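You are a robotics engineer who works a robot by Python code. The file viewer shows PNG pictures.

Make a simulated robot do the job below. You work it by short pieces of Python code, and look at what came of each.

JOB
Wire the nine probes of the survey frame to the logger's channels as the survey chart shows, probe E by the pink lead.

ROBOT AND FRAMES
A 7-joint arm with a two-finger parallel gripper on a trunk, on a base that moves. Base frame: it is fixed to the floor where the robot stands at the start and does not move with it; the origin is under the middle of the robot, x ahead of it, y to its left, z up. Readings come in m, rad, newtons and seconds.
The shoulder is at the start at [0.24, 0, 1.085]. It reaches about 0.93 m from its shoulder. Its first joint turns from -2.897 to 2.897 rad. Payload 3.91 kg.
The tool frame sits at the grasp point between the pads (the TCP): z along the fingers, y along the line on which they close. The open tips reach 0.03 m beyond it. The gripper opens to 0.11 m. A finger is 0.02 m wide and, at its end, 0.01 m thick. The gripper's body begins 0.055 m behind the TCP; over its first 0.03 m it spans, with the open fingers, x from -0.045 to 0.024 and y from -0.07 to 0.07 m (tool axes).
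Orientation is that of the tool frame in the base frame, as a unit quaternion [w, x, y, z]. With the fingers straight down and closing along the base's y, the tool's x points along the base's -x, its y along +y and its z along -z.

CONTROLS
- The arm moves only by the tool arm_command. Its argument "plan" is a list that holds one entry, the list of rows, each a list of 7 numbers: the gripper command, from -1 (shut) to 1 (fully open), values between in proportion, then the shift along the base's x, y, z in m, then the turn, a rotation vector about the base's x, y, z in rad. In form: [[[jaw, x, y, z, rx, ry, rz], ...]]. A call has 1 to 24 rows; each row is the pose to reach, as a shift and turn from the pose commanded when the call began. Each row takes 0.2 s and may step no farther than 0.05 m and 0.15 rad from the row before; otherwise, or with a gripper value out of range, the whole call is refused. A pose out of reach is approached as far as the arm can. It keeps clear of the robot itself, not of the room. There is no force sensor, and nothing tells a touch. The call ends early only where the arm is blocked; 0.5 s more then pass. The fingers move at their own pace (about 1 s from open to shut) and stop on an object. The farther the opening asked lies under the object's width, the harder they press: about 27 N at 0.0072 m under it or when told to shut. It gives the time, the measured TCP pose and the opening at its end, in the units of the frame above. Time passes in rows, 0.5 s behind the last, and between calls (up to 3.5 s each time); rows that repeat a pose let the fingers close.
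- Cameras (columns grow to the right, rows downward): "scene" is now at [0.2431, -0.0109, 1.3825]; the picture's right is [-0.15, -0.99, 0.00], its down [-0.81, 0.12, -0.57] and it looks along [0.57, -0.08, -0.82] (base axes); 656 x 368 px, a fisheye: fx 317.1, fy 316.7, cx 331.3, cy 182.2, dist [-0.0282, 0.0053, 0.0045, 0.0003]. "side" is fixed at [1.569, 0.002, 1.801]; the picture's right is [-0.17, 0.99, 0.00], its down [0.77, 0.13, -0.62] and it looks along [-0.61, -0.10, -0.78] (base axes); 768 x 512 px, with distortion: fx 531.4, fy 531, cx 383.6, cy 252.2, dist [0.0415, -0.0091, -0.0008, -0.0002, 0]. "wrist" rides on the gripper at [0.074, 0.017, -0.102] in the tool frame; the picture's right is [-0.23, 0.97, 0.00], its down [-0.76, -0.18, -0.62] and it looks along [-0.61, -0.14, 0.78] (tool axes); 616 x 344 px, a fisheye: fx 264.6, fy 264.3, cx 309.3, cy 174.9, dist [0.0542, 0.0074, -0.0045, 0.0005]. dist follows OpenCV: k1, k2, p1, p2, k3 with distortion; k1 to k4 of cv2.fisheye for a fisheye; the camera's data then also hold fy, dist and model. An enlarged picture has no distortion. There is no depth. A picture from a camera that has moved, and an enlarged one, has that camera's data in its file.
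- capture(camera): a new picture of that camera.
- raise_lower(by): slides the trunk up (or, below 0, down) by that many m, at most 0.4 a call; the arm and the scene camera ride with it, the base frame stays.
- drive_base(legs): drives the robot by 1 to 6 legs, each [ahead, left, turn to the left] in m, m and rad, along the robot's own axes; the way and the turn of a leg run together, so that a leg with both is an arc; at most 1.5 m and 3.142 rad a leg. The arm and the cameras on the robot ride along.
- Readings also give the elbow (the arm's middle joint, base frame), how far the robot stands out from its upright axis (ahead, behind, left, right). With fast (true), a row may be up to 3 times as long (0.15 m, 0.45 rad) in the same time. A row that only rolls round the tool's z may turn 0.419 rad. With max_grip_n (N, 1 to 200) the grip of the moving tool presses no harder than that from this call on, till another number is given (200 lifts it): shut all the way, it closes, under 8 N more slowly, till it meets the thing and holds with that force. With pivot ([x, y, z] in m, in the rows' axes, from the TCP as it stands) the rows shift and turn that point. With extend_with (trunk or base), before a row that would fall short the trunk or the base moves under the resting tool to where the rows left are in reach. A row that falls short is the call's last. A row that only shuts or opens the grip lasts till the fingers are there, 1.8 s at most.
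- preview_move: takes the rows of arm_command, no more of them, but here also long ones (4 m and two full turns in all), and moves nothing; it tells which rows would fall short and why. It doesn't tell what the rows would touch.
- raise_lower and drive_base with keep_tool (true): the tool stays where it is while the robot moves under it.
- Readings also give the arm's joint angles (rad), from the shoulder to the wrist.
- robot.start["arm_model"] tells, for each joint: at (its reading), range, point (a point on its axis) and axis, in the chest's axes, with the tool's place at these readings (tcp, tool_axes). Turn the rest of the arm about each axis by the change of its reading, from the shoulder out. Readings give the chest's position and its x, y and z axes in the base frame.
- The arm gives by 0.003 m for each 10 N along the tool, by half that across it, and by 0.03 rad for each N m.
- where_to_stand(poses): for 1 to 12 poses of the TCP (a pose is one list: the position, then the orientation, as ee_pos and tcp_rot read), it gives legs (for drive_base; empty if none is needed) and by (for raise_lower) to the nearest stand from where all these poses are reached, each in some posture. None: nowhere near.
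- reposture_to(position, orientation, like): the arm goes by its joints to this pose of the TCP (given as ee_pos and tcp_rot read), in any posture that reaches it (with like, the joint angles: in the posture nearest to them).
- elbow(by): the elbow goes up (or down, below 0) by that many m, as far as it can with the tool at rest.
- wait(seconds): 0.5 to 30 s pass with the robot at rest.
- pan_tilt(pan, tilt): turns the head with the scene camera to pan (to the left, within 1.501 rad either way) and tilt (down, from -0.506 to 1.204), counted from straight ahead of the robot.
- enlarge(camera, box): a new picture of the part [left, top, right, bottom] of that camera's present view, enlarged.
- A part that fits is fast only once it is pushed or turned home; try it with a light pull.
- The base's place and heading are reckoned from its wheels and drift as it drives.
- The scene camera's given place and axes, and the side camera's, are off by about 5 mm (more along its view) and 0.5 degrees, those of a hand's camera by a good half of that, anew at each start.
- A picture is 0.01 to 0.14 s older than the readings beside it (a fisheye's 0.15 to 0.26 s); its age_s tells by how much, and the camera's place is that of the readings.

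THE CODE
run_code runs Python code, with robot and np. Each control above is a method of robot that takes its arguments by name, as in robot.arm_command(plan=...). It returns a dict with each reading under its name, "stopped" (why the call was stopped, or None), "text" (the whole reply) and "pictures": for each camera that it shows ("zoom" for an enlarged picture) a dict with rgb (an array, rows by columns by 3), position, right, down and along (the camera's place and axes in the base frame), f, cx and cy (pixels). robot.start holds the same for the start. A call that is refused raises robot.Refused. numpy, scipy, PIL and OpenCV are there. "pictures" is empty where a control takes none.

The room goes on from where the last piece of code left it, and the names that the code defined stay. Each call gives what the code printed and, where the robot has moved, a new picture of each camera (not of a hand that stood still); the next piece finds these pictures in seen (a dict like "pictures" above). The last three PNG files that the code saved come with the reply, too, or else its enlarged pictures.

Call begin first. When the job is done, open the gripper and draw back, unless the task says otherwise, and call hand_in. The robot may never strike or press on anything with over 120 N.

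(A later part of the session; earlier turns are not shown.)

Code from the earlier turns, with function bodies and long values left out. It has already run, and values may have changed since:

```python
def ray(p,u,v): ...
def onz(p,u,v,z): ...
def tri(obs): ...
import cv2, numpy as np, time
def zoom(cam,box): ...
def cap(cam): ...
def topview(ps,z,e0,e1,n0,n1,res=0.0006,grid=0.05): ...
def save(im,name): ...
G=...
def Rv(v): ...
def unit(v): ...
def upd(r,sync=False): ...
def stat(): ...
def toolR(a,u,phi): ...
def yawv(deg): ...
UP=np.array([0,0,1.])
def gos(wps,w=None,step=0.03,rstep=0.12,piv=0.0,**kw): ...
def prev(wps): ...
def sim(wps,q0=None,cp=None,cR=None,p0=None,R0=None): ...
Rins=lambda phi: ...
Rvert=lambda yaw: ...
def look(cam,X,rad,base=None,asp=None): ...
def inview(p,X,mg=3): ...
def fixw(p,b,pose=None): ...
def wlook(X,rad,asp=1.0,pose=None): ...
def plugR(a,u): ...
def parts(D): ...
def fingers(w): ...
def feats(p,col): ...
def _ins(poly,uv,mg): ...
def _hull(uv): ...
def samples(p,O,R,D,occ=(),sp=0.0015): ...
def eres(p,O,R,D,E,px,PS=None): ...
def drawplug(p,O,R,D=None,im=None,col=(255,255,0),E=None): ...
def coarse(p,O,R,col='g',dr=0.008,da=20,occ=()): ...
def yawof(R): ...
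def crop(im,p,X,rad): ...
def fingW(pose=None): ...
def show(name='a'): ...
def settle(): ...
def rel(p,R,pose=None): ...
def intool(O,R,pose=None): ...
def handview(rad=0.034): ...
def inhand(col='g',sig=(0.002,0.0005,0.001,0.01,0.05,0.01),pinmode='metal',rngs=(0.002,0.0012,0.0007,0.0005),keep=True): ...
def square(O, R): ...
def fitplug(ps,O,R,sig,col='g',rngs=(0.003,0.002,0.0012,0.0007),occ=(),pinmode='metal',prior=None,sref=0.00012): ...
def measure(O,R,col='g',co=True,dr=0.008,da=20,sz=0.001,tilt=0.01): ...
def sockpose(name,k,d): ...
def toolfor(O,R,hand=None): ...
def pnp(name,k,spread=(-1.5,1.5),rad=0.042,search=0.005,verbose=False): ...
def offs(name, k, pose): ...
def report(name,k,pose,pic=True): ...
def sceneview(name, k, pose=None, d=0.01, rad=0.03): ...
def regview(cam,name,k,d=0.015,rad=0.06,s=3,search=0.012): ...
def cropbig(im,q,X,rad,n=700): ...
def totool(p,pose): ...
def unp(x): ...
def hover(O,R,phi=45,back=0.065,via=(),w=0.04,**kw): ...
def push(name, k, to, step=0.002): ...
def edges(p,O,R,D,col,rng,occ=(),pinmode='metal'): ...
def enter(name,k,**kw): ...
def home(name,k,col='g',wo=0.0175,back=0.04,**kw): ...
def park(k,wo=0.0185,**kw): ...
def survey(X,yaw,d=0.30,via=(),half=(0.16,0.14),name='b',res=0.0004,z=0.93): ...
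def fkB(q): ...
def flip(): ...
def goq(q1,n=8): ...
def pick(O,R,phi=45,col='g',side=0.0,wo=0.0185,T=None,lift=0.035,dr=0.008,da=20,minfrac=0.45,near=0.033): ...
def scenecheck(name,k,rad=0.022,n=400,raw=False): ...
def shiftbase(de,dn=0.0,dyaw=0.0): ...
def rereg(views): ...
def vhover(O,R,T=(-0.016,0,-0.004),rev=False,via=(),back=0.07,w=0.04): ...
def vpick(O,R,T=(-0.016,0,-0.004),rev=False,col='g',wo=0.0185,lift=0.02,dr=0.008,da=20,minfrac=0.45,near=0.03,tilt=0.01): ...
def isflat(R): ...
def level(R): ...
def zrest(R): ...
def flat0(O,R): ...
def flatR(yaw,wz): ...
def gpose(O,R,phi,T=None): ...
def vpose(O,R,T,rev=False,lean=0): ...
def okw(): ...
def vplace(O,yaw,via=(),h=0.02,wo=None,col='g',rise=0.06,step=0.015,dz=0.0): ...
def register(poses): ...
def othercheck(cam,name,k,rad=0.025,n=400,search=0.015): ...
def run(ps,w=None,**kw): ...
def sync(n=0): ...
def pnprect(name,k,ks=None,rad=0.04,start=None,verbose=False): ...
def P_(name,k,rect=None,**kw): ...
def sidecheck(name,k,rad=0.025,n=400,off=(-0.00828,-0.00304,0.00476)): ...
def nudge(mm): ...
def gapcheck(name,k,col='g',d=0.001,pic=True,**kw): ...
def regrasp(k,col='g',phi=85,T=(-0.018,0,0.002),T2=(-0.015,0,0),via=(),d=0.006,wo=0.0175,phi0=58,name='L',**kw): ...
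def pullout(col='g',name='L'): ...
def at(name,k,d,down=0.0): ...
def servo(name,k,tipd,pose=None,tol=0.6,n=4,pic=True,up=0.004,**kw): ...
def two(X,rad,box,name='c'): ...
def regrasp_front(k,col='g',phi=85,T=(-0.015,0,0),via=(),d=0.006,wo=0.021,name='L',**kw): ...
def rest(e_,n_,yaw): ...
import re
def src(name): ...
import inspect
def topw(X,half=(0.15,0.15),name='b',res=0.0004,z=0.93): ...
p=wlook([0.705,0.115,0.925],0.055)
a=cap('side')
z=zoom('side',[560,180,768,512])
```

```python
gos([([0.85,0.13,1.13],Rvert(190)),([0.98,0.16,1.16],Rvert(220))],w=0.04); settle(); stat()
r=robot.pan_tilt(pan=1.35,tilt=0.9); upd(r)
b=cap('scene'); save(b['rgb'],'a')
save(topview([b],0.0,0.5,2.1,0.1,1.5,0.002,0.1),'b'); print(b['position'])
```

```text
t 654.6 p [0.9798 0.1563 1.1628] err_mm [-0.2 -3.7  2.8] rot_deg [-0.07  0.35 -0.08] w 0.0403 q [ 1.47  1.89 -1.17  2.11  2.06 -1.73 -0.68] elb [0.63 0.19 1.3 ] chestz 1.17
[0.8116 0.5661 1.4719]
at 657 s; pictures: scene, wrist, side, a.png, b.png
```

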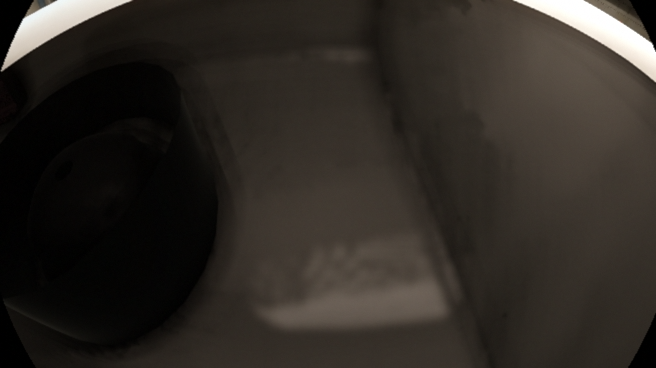

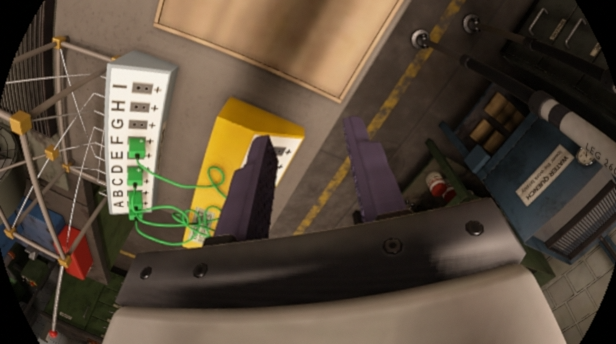

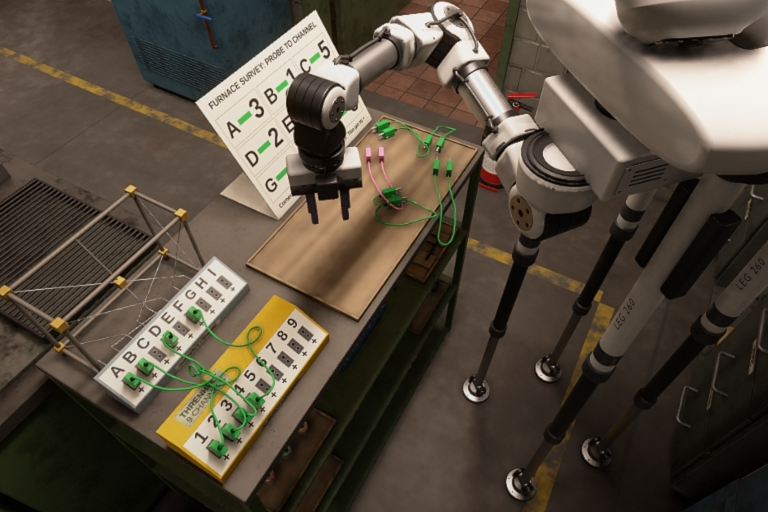

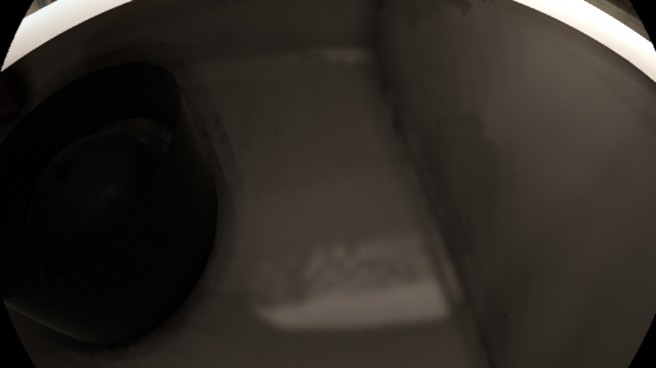

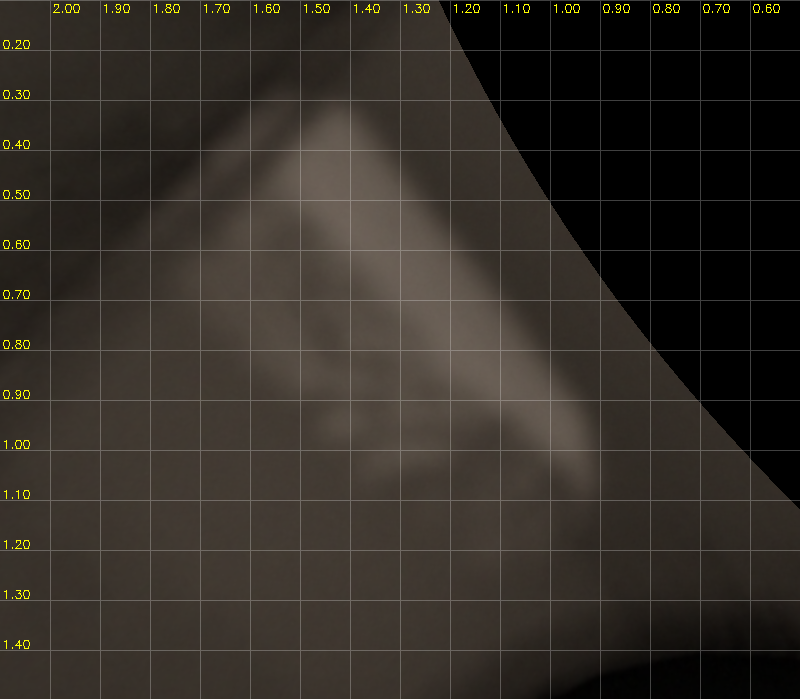

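```python
r=robot.pan_tilt(pan=0.35,tilt=0.8); upd(r)
gos([([1.05,0.2,1.2],toolR(yawv(255),UP,15))],w=0.11); settle()
w=cap('wrist'); b=cap('scene')
save(topview([w],0.0,0.3,1.9,0.1,1.5,0.002,0.1),'b'); save(topview([b],0.0,0.3,1.9,0.1,1.5,0.002,0.1),'c')
```

```text
at 661 s; pictures: scene, wrist, side, b.png, c.png
```

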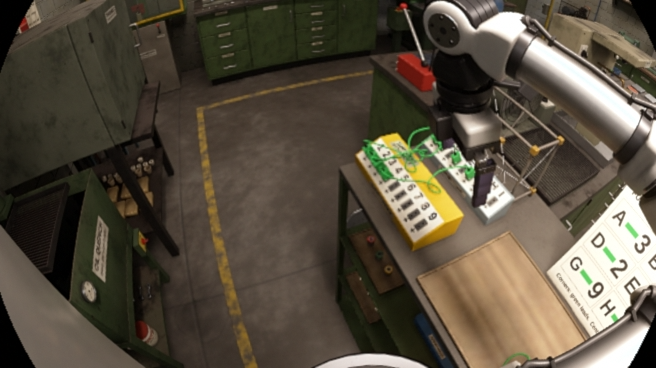

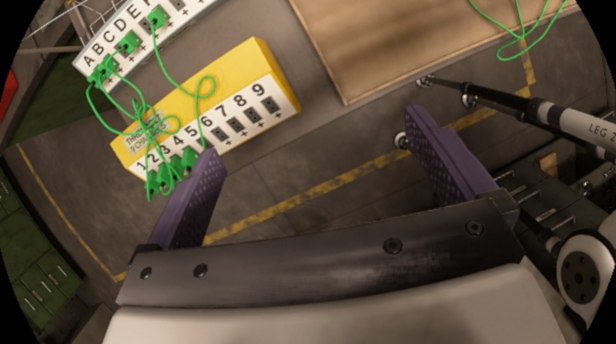

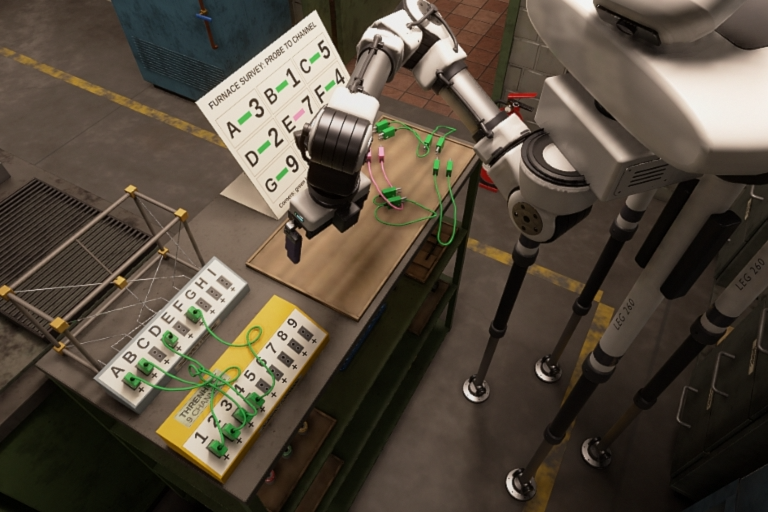

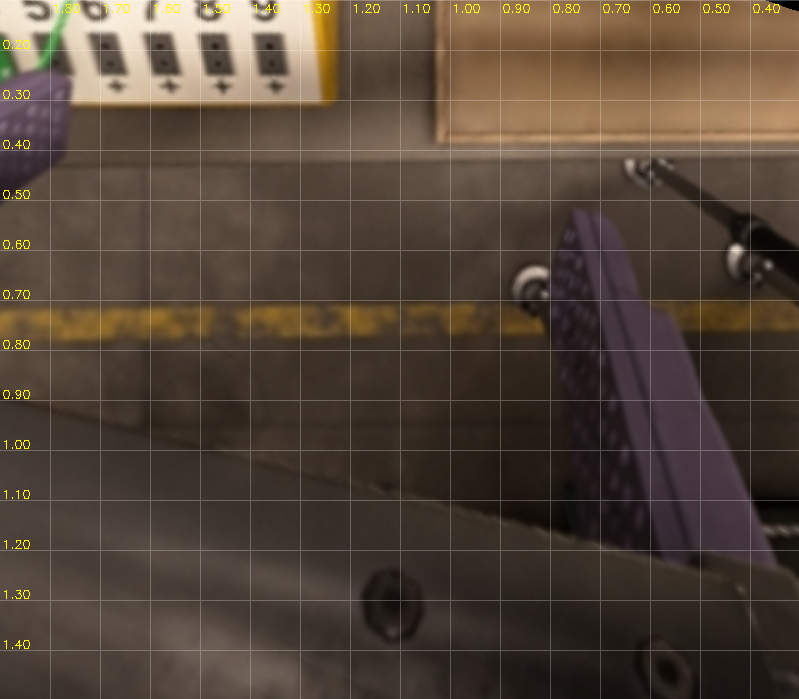

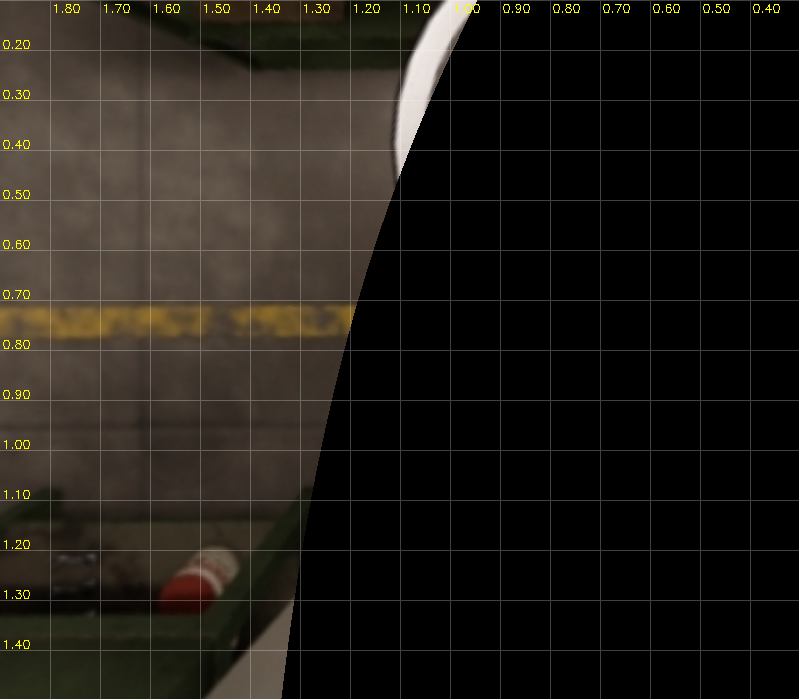

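```python
gos([([0.97,0.17,1.17],Rvert(230))],w=0.04); settle()
r=robot.pan_tilt(pan=0.0,tilt=0.9); upd(r)
shiftbase(0.267,0.0,-63)
```

```text
drove None [ 0.1197 -0.0421 -0.0006] base [0.8835 0.6322 0.    ] -105.01939089754562
t 668.5 p [0.6224 0.111  1.1708] err_mm [-4.  -2.6  0.8] rot_deg [-0.13  0.22 -0.03] w 0.0395 q [ 1.49  1.87 -1.12  2.15  2.07 -1.76 -0.83] elb [0.48 0.43 1.29] chestz 1.17
at 668 s; pictures: scene, wrist, side
```

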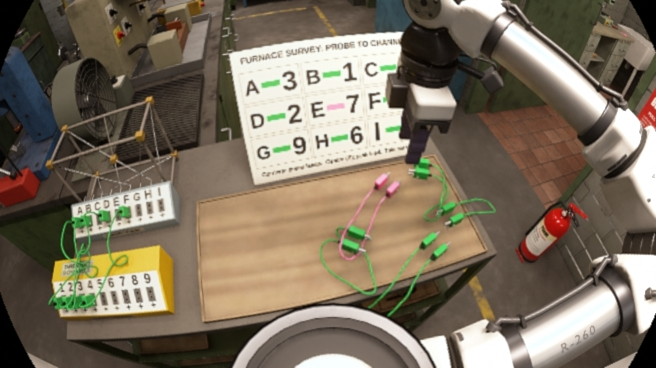

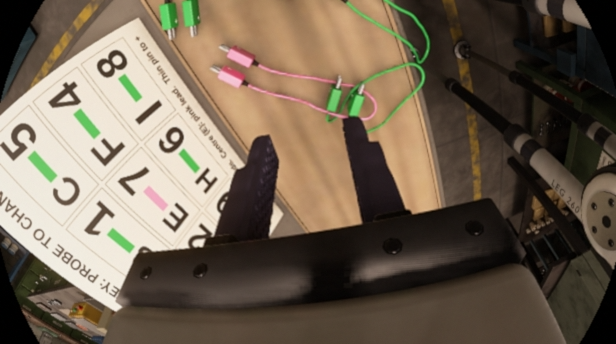

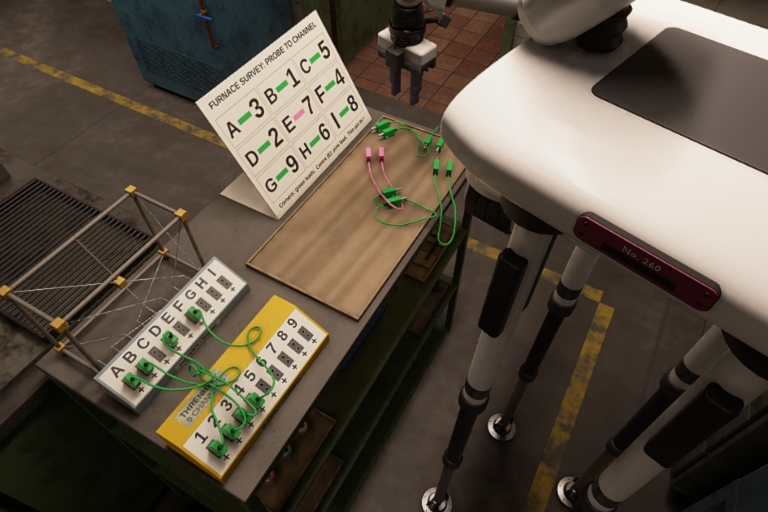

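```python
G.ims=[]
survey((0.54,0.11),170,d=0.32,half=(0.17,0.17)); stat()
p=wlook([0.50,0.08,0.925],0.07); save(p['rgb'],'a')
p=look('scene',[0.70,0.24,0.92],0.06); save(p['rgb'],'c')
a=cap('side'); b=cap('scene')
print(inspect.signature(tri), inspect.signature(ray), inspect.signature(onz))
```

```text
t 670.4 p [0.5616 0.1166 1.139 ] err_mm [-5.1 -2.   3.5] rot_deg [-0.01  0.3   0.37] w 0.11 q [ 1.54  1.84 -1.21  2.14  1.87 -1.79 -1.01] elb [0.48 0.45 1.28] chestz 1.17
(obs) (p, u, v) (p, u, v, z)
at 670 s; pictures: scene, wrist, side, b.png, a.png, c.png
```

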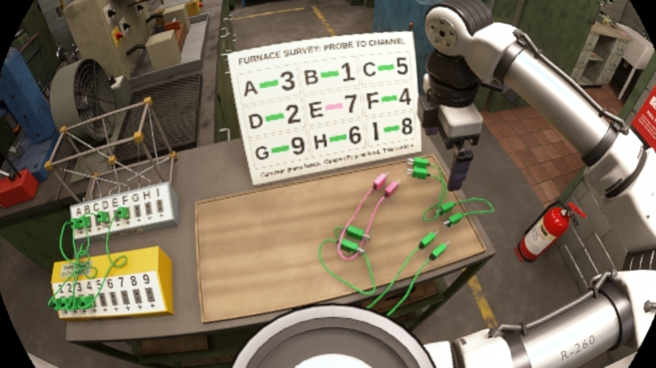

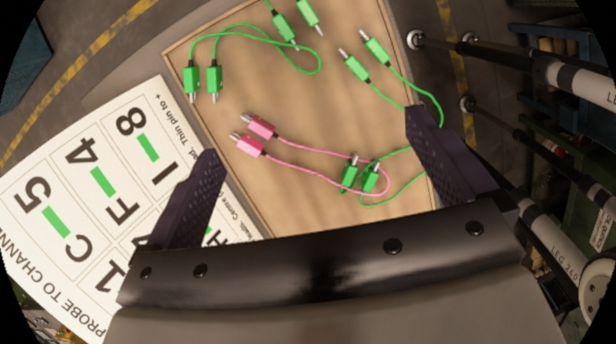

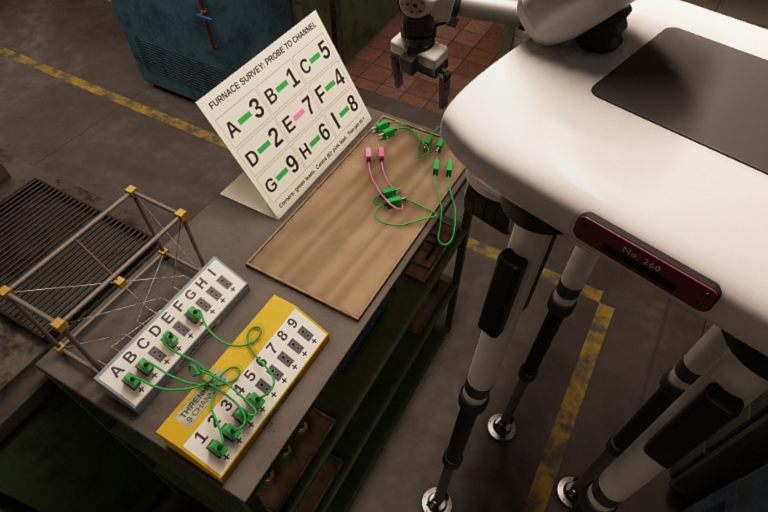

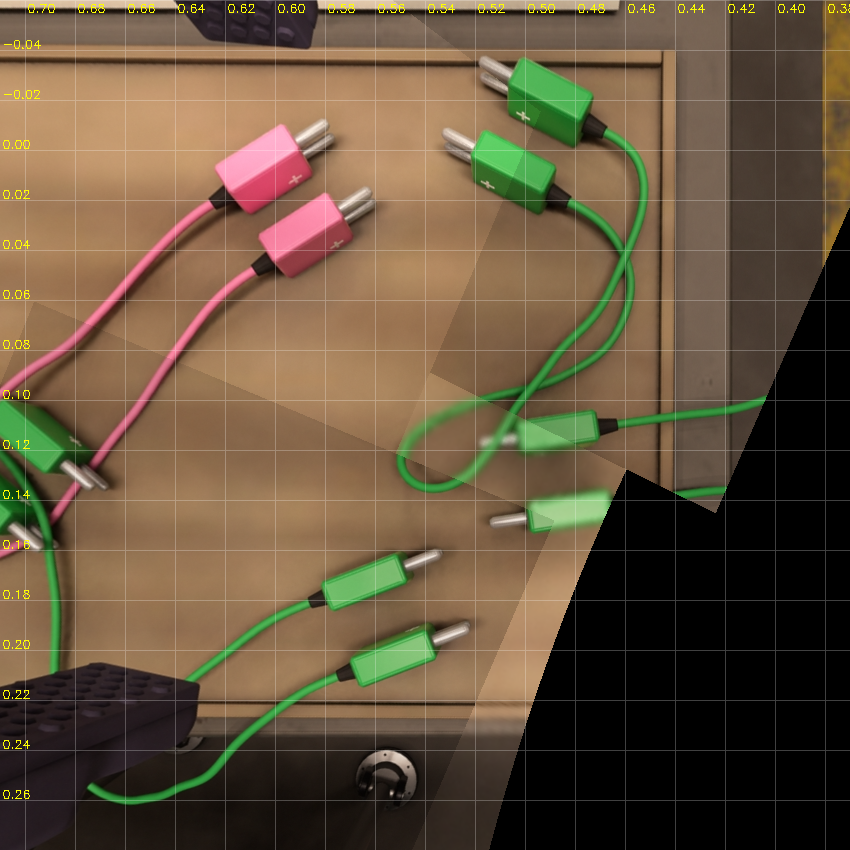

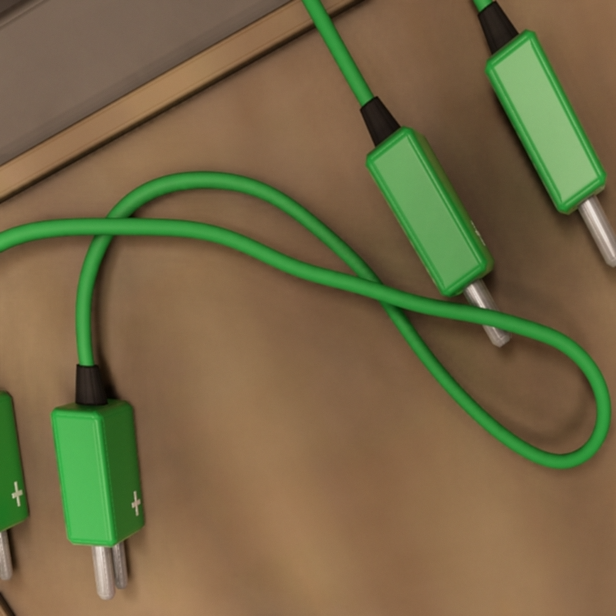

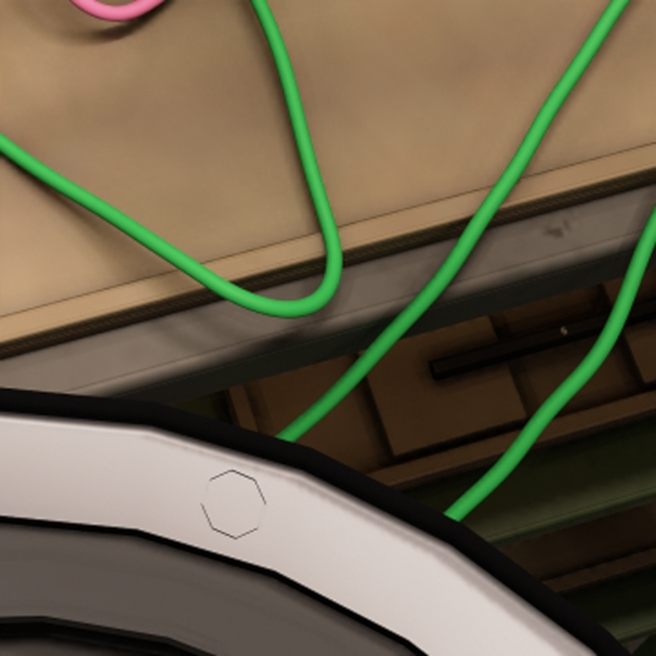

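```python
def tri2(pa,ua,pb,ub):
    A=np.zeros((3,3)); B=np.zeros(3)
    for p,u in ((pa,ua),(pb,ub)):
        X1=onz(p,u[0],u[1],0.9); d=unit(np.asarray(X1).ravel()-p['position']); M=np.eye(3)-np.outer(d,d); A+=M; B+=M@p['position']
    return np.linalg.solve(A,B)
for ua,ub in (((196,102),(228,52)),((316,10),(413,31)),((278,218),(253,185))): print(tri2(a,ua,b,ub))
wps=[([0.75,0.05,1.17],Rvert(200)),([1.0,0.08,1.17],Rvert(250)),([1.15,0.15,1.13],Rins(65))]
sim(wps); print(prev(wps))
```

```text
[ 0.8782 -0.2256  1.1667]
[ 0.4574 -0.2223  1.1659]
[ 0.8791 -0.0781  0.9016]
[0.75 0.05 1.17] q [ 1.09  1.89 -1.14  2.12  2.07 -1.74 -1.04] err 0.0 elb [0.5 0.3 1.3] wr [0.75 0.05 1.37]
[1.   0.08 1.17] q [ 0.4   1.97 -1.19  2.09  2.1  -1.67 -1.26] err 0.0 elb [0.64 0.12 1.32] wr [1.   0.08 1.37]
[1.15 0.15 1.13] q [-0.09  2.02 -1.37  2.04  1.97 -1.56 -1.23] err 0.0 elb [0.8  0.08 1.33] wr [1.15 0.17 1.33]
every row is in reach
at 670 s; pictures: scene, wrist, side
```

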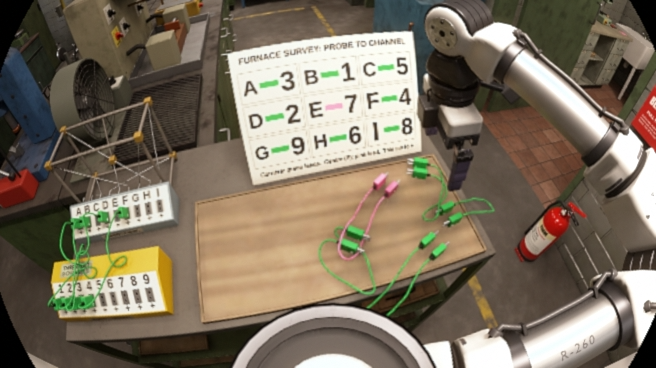

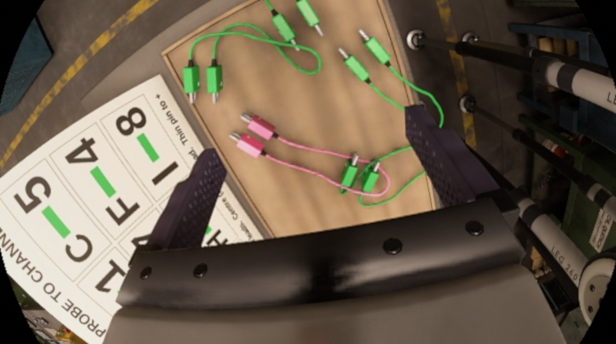

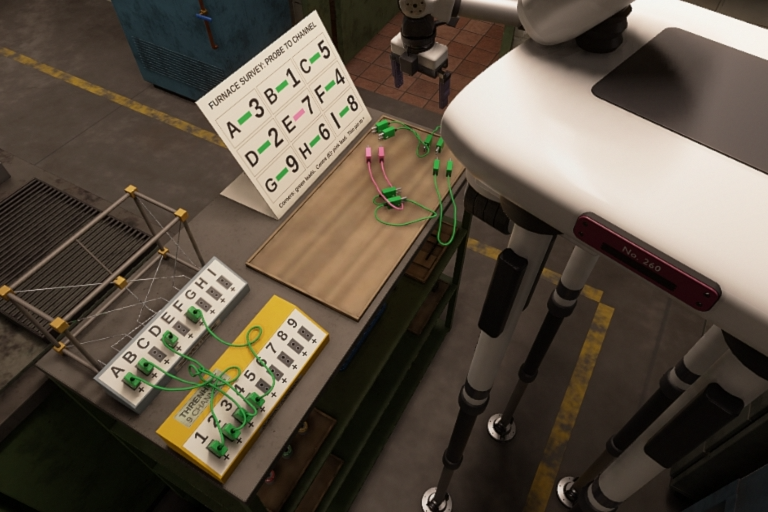

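```python
gos(wps[:2],w=0.04)
print(G.pan['L'][0],G.pan['F'][0])
register((([1.15,0.16,1.13],Rins(65),'L',6),([1.14,0.05,1.10],Rins(90),'F',7),([1.13,0.16,1.11],Rins(65),'L',7)))
print(G.pan['L'][0],G.pan['F'][0]); stat()
```

```text
[1.2313 0.1702 0.9537] [ 1.2141 -0.033   0.9535]
10 [-0.3072  0.3196 -1.3681] [0.019  0.0108 0.0426] [-1.7648 -0.0333  1.7   ]
8 [-0.5708 -0.1617 -2.7115] [0.0254 0.0997 0.1012] [-3.5735 -0.8555  4.    ]
10 [ 0.476  -0.4872 -1.1959] [ 0.0102 -0.0164  0.0052] [-0.1931 -0.5684  3.6   ]
rereg [-0.134  -0.1098 -1.7585] 0.04966452374109713
[1.2305 0.1699 0.9537] [ 1.2133 -0.0333  0.9535]
t 680.1 p [1.1298 0.1594 1.1136] err_mm [ 1.1 -0.2  3.6] rot_deg [-0.25 -0.1   0.03] w 0.11 q [-0.08  1.84 -1.29  2.14  1.86 -1.69 -1.14] elb [0.79 0.06 1.28] chestz 1.17
at 680 s; pictures: scene, wrist, side, 1705_zoom.png, 1706_zoom.png, 1707_zoom.png
```

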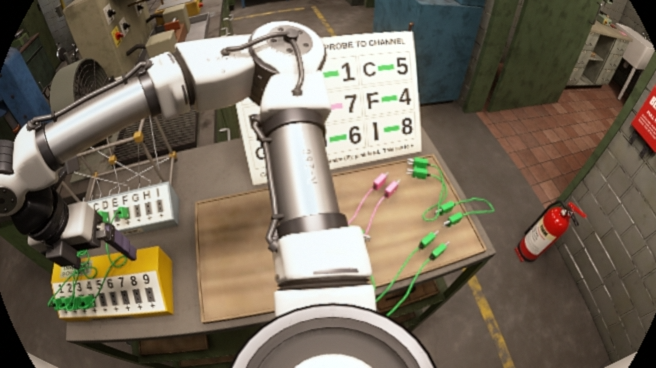

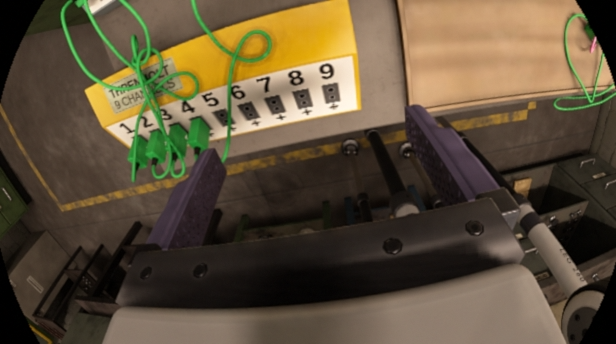

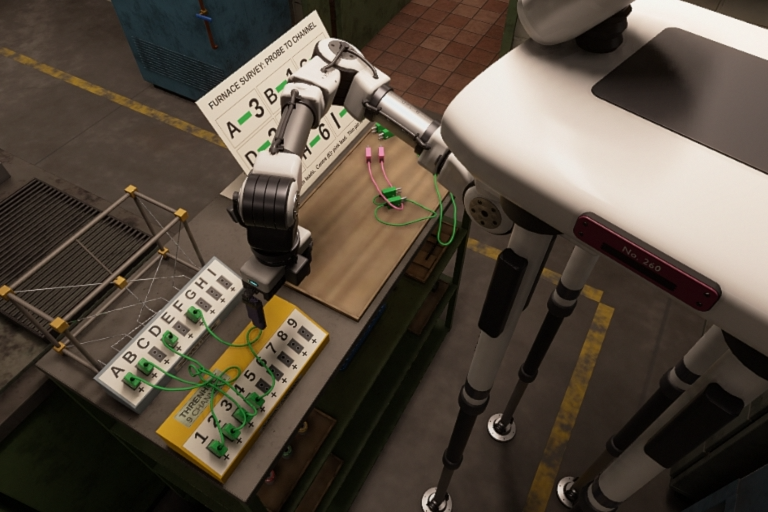

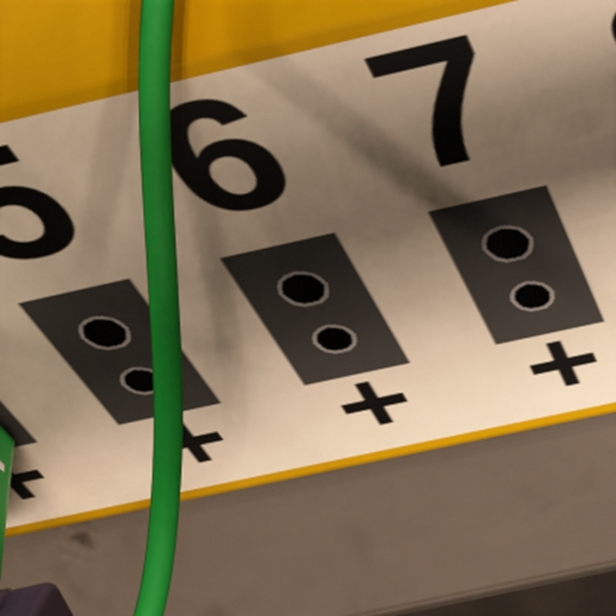

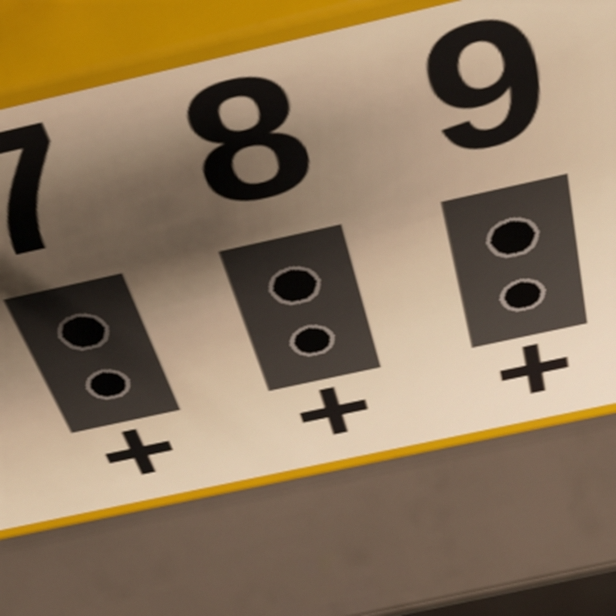

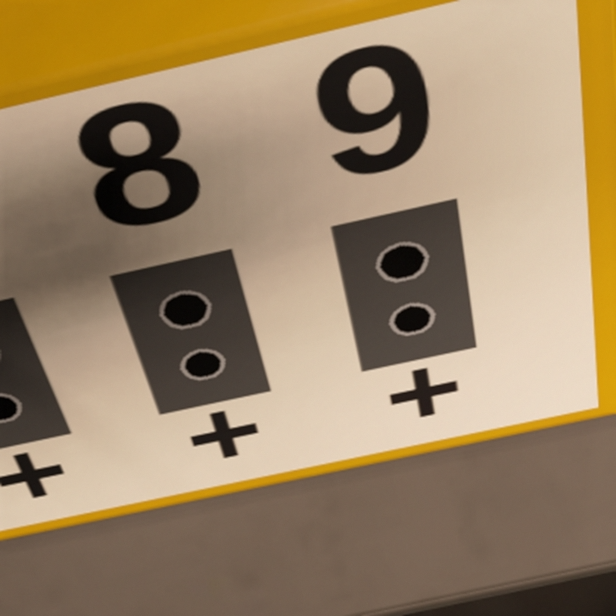

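```python
G.ims=[]
def cen(e,n,yaw): a=yawv(yaw); return rest(e+0.0155*a[0],n+0.0155*a[1],yaw)
O,R=cen(0.604,0.008,214)
via=[([1.0,0.08,1.15],Rvert(250)),([0.78,0.04,1.12],Rvert(225))]
p,Rt=vpose(O,R,(-0.016,0,-0.002),False); wps=via+[(p+UP*0.07,Rt),(p,Rt)]; sim(wps); print(prev(wps))
vhover(O,R,T=(-0.016,0,-0.002),via=via)
O,R,I=measure(O,R,'p',dr=0.008,da=15,sz=0.0007)
p=wlook(O+R@[-0.01,0,0],0.04); F=feats(p,'p'); save(np.hstack([p['rgb'],np.repeat((F[0]*255).astype(np.uint8)[...,None],3,2),np.repeat((F[1]*255).astype(np.uint8)[...,None],3,2)]),'b'); show()
```

```text
[1.   0.08 1.15] q [ 0.34  1.79 -1.16  2.12  1.99 -1.79 -1.18] err 0.0 elb [0.65 0.1  1.26] wr [1.   0.08 1.35]
[0.78 0.04 1.12] q [ 0.93  1.64 -1.15  2.18  1.88 -1.86 -1.3 ] err 0.0 elb [0.5  0.24 1.21] wr [0.78 0.04 1.32]
[0.604 0.008 1.024] q [ 1.21  1.46 -1.34  1.98  1.56 -1.83 -1.66] err 0.0 elb [0.47 0.33 1.14] wr [0.6  0.01 1.23]
[0.604 0.008 0.954] q [ 1.23  1.36 -1.46  2.    1.42 -1.76 -1.68] err 0.0 elb [0.47 0.34 1.1 ] wr [0.6  0.01 1.16]
every row is in reach
plug [ 0.5903 -0.003   0.9252] yaw -147.8 coarse 0.71 good 65 / 78 tilt [ 2.7 -0.1]
at 685 s; pictures: scene, wrist, side, b.png, a.png
```

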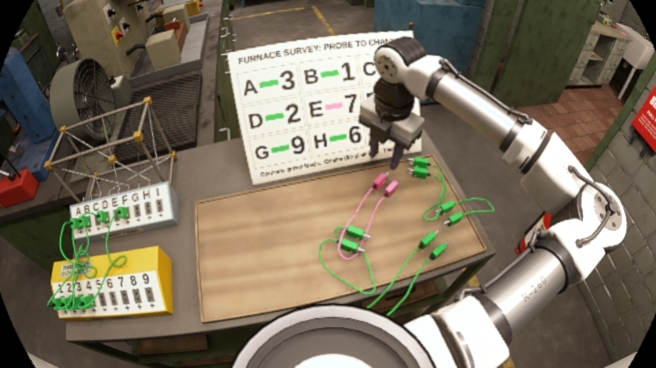

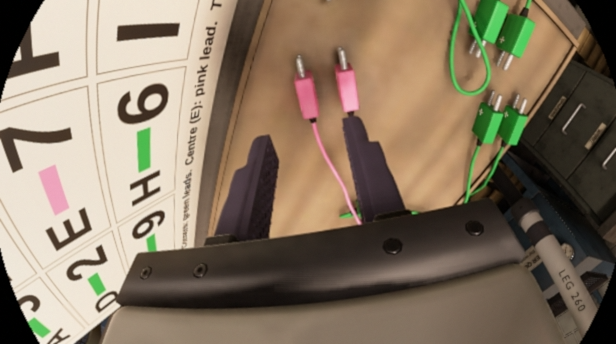

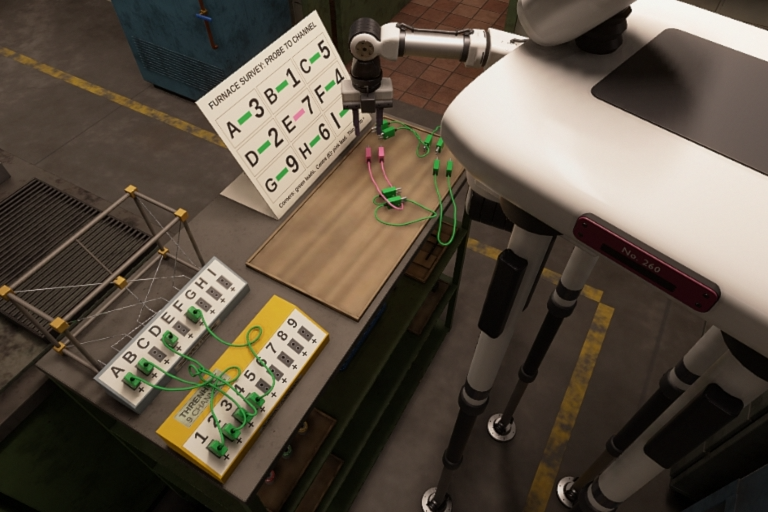

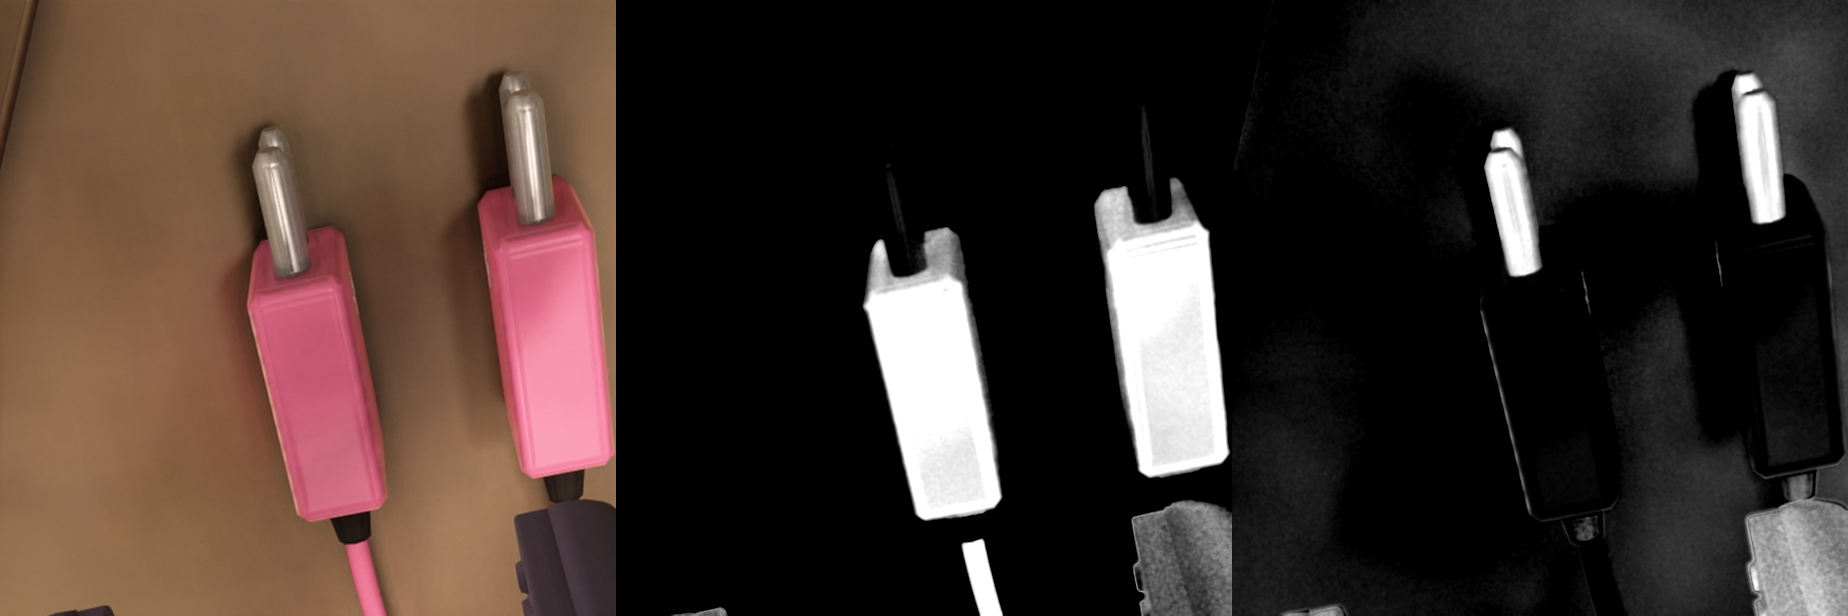

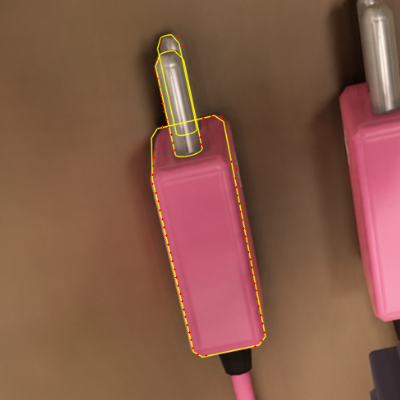

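```python
def feats(p,col):
    key='_g'+col
    if key not in p:
        im=cv2.GaussianBlur(p['rgb'].astype(np.float32),(0,0),0.8); R,Gc,B=im[...,0],im[...,1],im[...,2]; S=R+Gc+B+25
        if col=='g': f=np.clip((Gc-np.maximum(R,B))/S*5+0.3,0,1)
        else: f=np.clip(((R+B-2*Gc)/S-0.085)*9,0,1)
        m=np.clip((B/(np.maximum(R,Gc)+4)-0.5)*4,0,1)*(1-f)
        p[key]=(f,m,np.log(S))
    return p[key]
G.ims=[]
O,R,I=measure(*flat0(O,R),'p',dr=0.008,da=15,sz=0.0007)
p=wlook(O+R@[-0.01,0,0],0.04); F=feats(p,'p'); save(np.hstack([p['rgb'],np.repeat((F[0]*255).astype(np.uint8)[...,None],3,2)]),'b'); show()
```

```text
plug [ 0.5897 -0.0029  0.9262] yaw -147.3 coarse 0.80 good 72 / 87 tilt [-0.1 -0. ]
at 685 s; pictures: b.png, a.png
```

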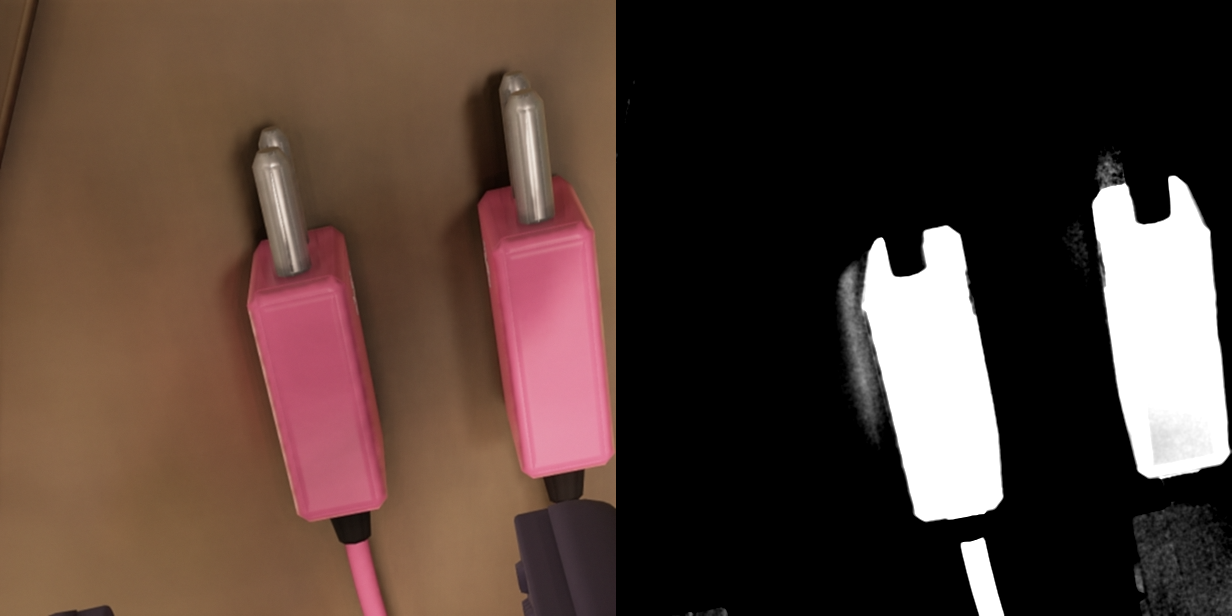

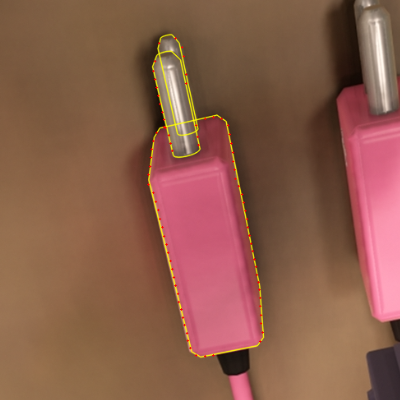

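```python
G.ims=[]
O,R=vpick(O,R,T=(-0.016,0,-0.0025),col='p',lift=0.03)
def hp(e_,n_,hh,y):
    # tool pose that holds the plug level with its front face at (e,n), hh over the tray, at yaw y
    R0=level(G.R@G.hand[1]); y0=yawof(R0); return toolfor(np.array([e_,n_,zrest(R0)+hh]),Rv([0,0,np.radians(y-y0)])@R0)
gos([hp(0.62,-0.003,0.07,216),hp(0.69,-0.01,0.08,225)],step=0.015); settle(); stat()
z=look('side',[0.72,0.10,0.94],0.14); save(z['rgb'],'b'); z=look('scene',[0.72,0.10,0.94],0.14); save(z['rgb'],'c'); show()
```

```text
plug [ 0.5898 -0.0029  0.926 ] yaw -147.3 coarse 0.84 good 72 / 87 tilt [-0.1 -0. ]
plug [ 0.5898 -0.0037  0.9258] yaw -147.0 coarse 0.72 good 64 / 76 tilt [-0.4  0.1]
t 689.9 p [0.6028 0.0056 0.9506] err_mm [-1.  -0.  -1.7] rot_deg [-0.26  0.32  0.32] w 0.0189 q [ 1.23  1.58 -1.58  1.99  1.57 -1.56 -1.66] elb [0.46 0.34 1.16] chestz 1.16
plug [ 0.59   -0.0034  0.9266] yaw -146.8 coarse 0.51 good 42 / 54 tilt [-0.6 -0.1]
before grip [16.0251 -0.2716 25.1708]
t 695.3 p [0.6968 0.0003 1.0341] err_mm [-4.5 -1.   2.7] rot_deg [-0.3   0.05 -0.04] w 0.0121 q [ 1.08  1.67 -1.42  2.08  1.73 -1.65 -1.61] elb [0.48 0.29 1.21] chestz 1.161
at 695 s; pictures: scene, wrist, side, b.png, c.png, a.png
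```

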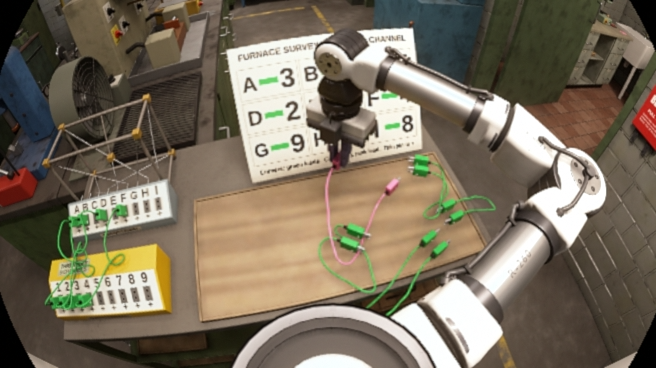

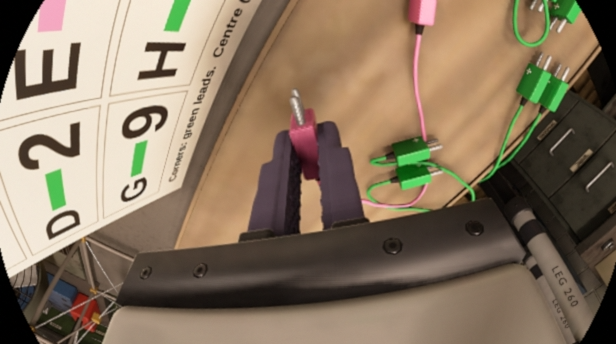

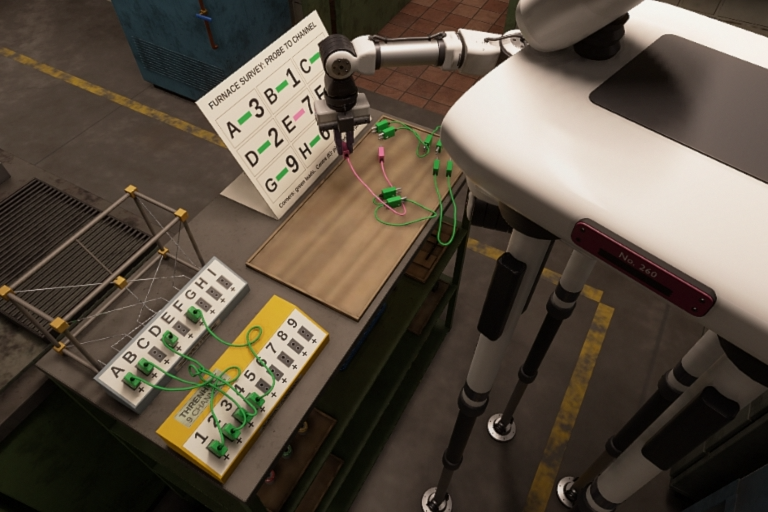

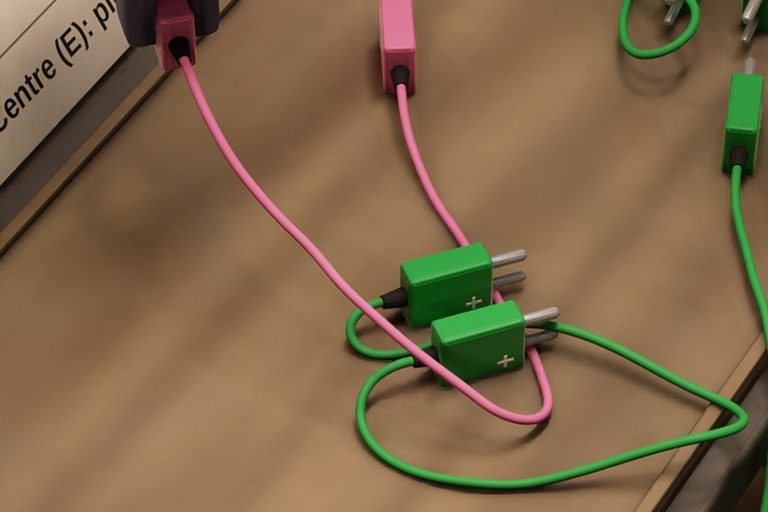

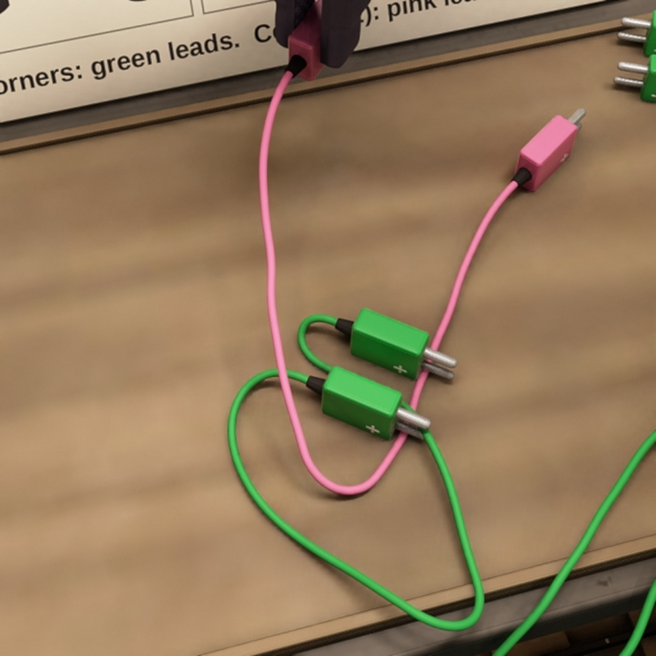

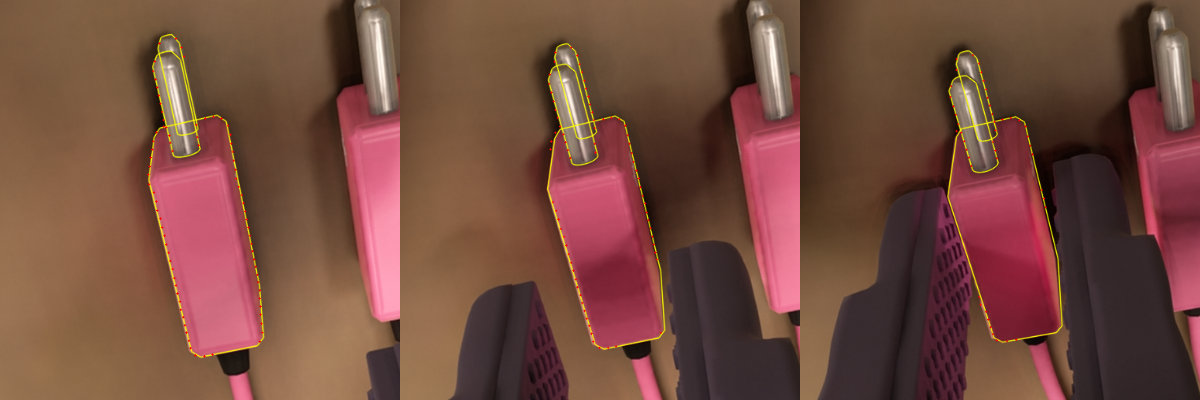

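```python
G.ims=[]
PR=vplace((0.79,0.0),242,via=[(0.76,-0.005,0.06,236)],col='p')
z=look('side',[0.74,0.10,0.94],0.14); save(z['rgb'],'b'); z=look('scene',[0.74,0.10,0.94],0.14); save(z['rgb'],'c'); show()
```

```text
plug [ 0.7916 -0.0061  0.9259] yaw -99.0 coarse 0.75 good 80 / 85 tilt [-0.4 -0.2]
at 706 s; pictures: scene, wrist, side, b.png, c.png, a.png
```

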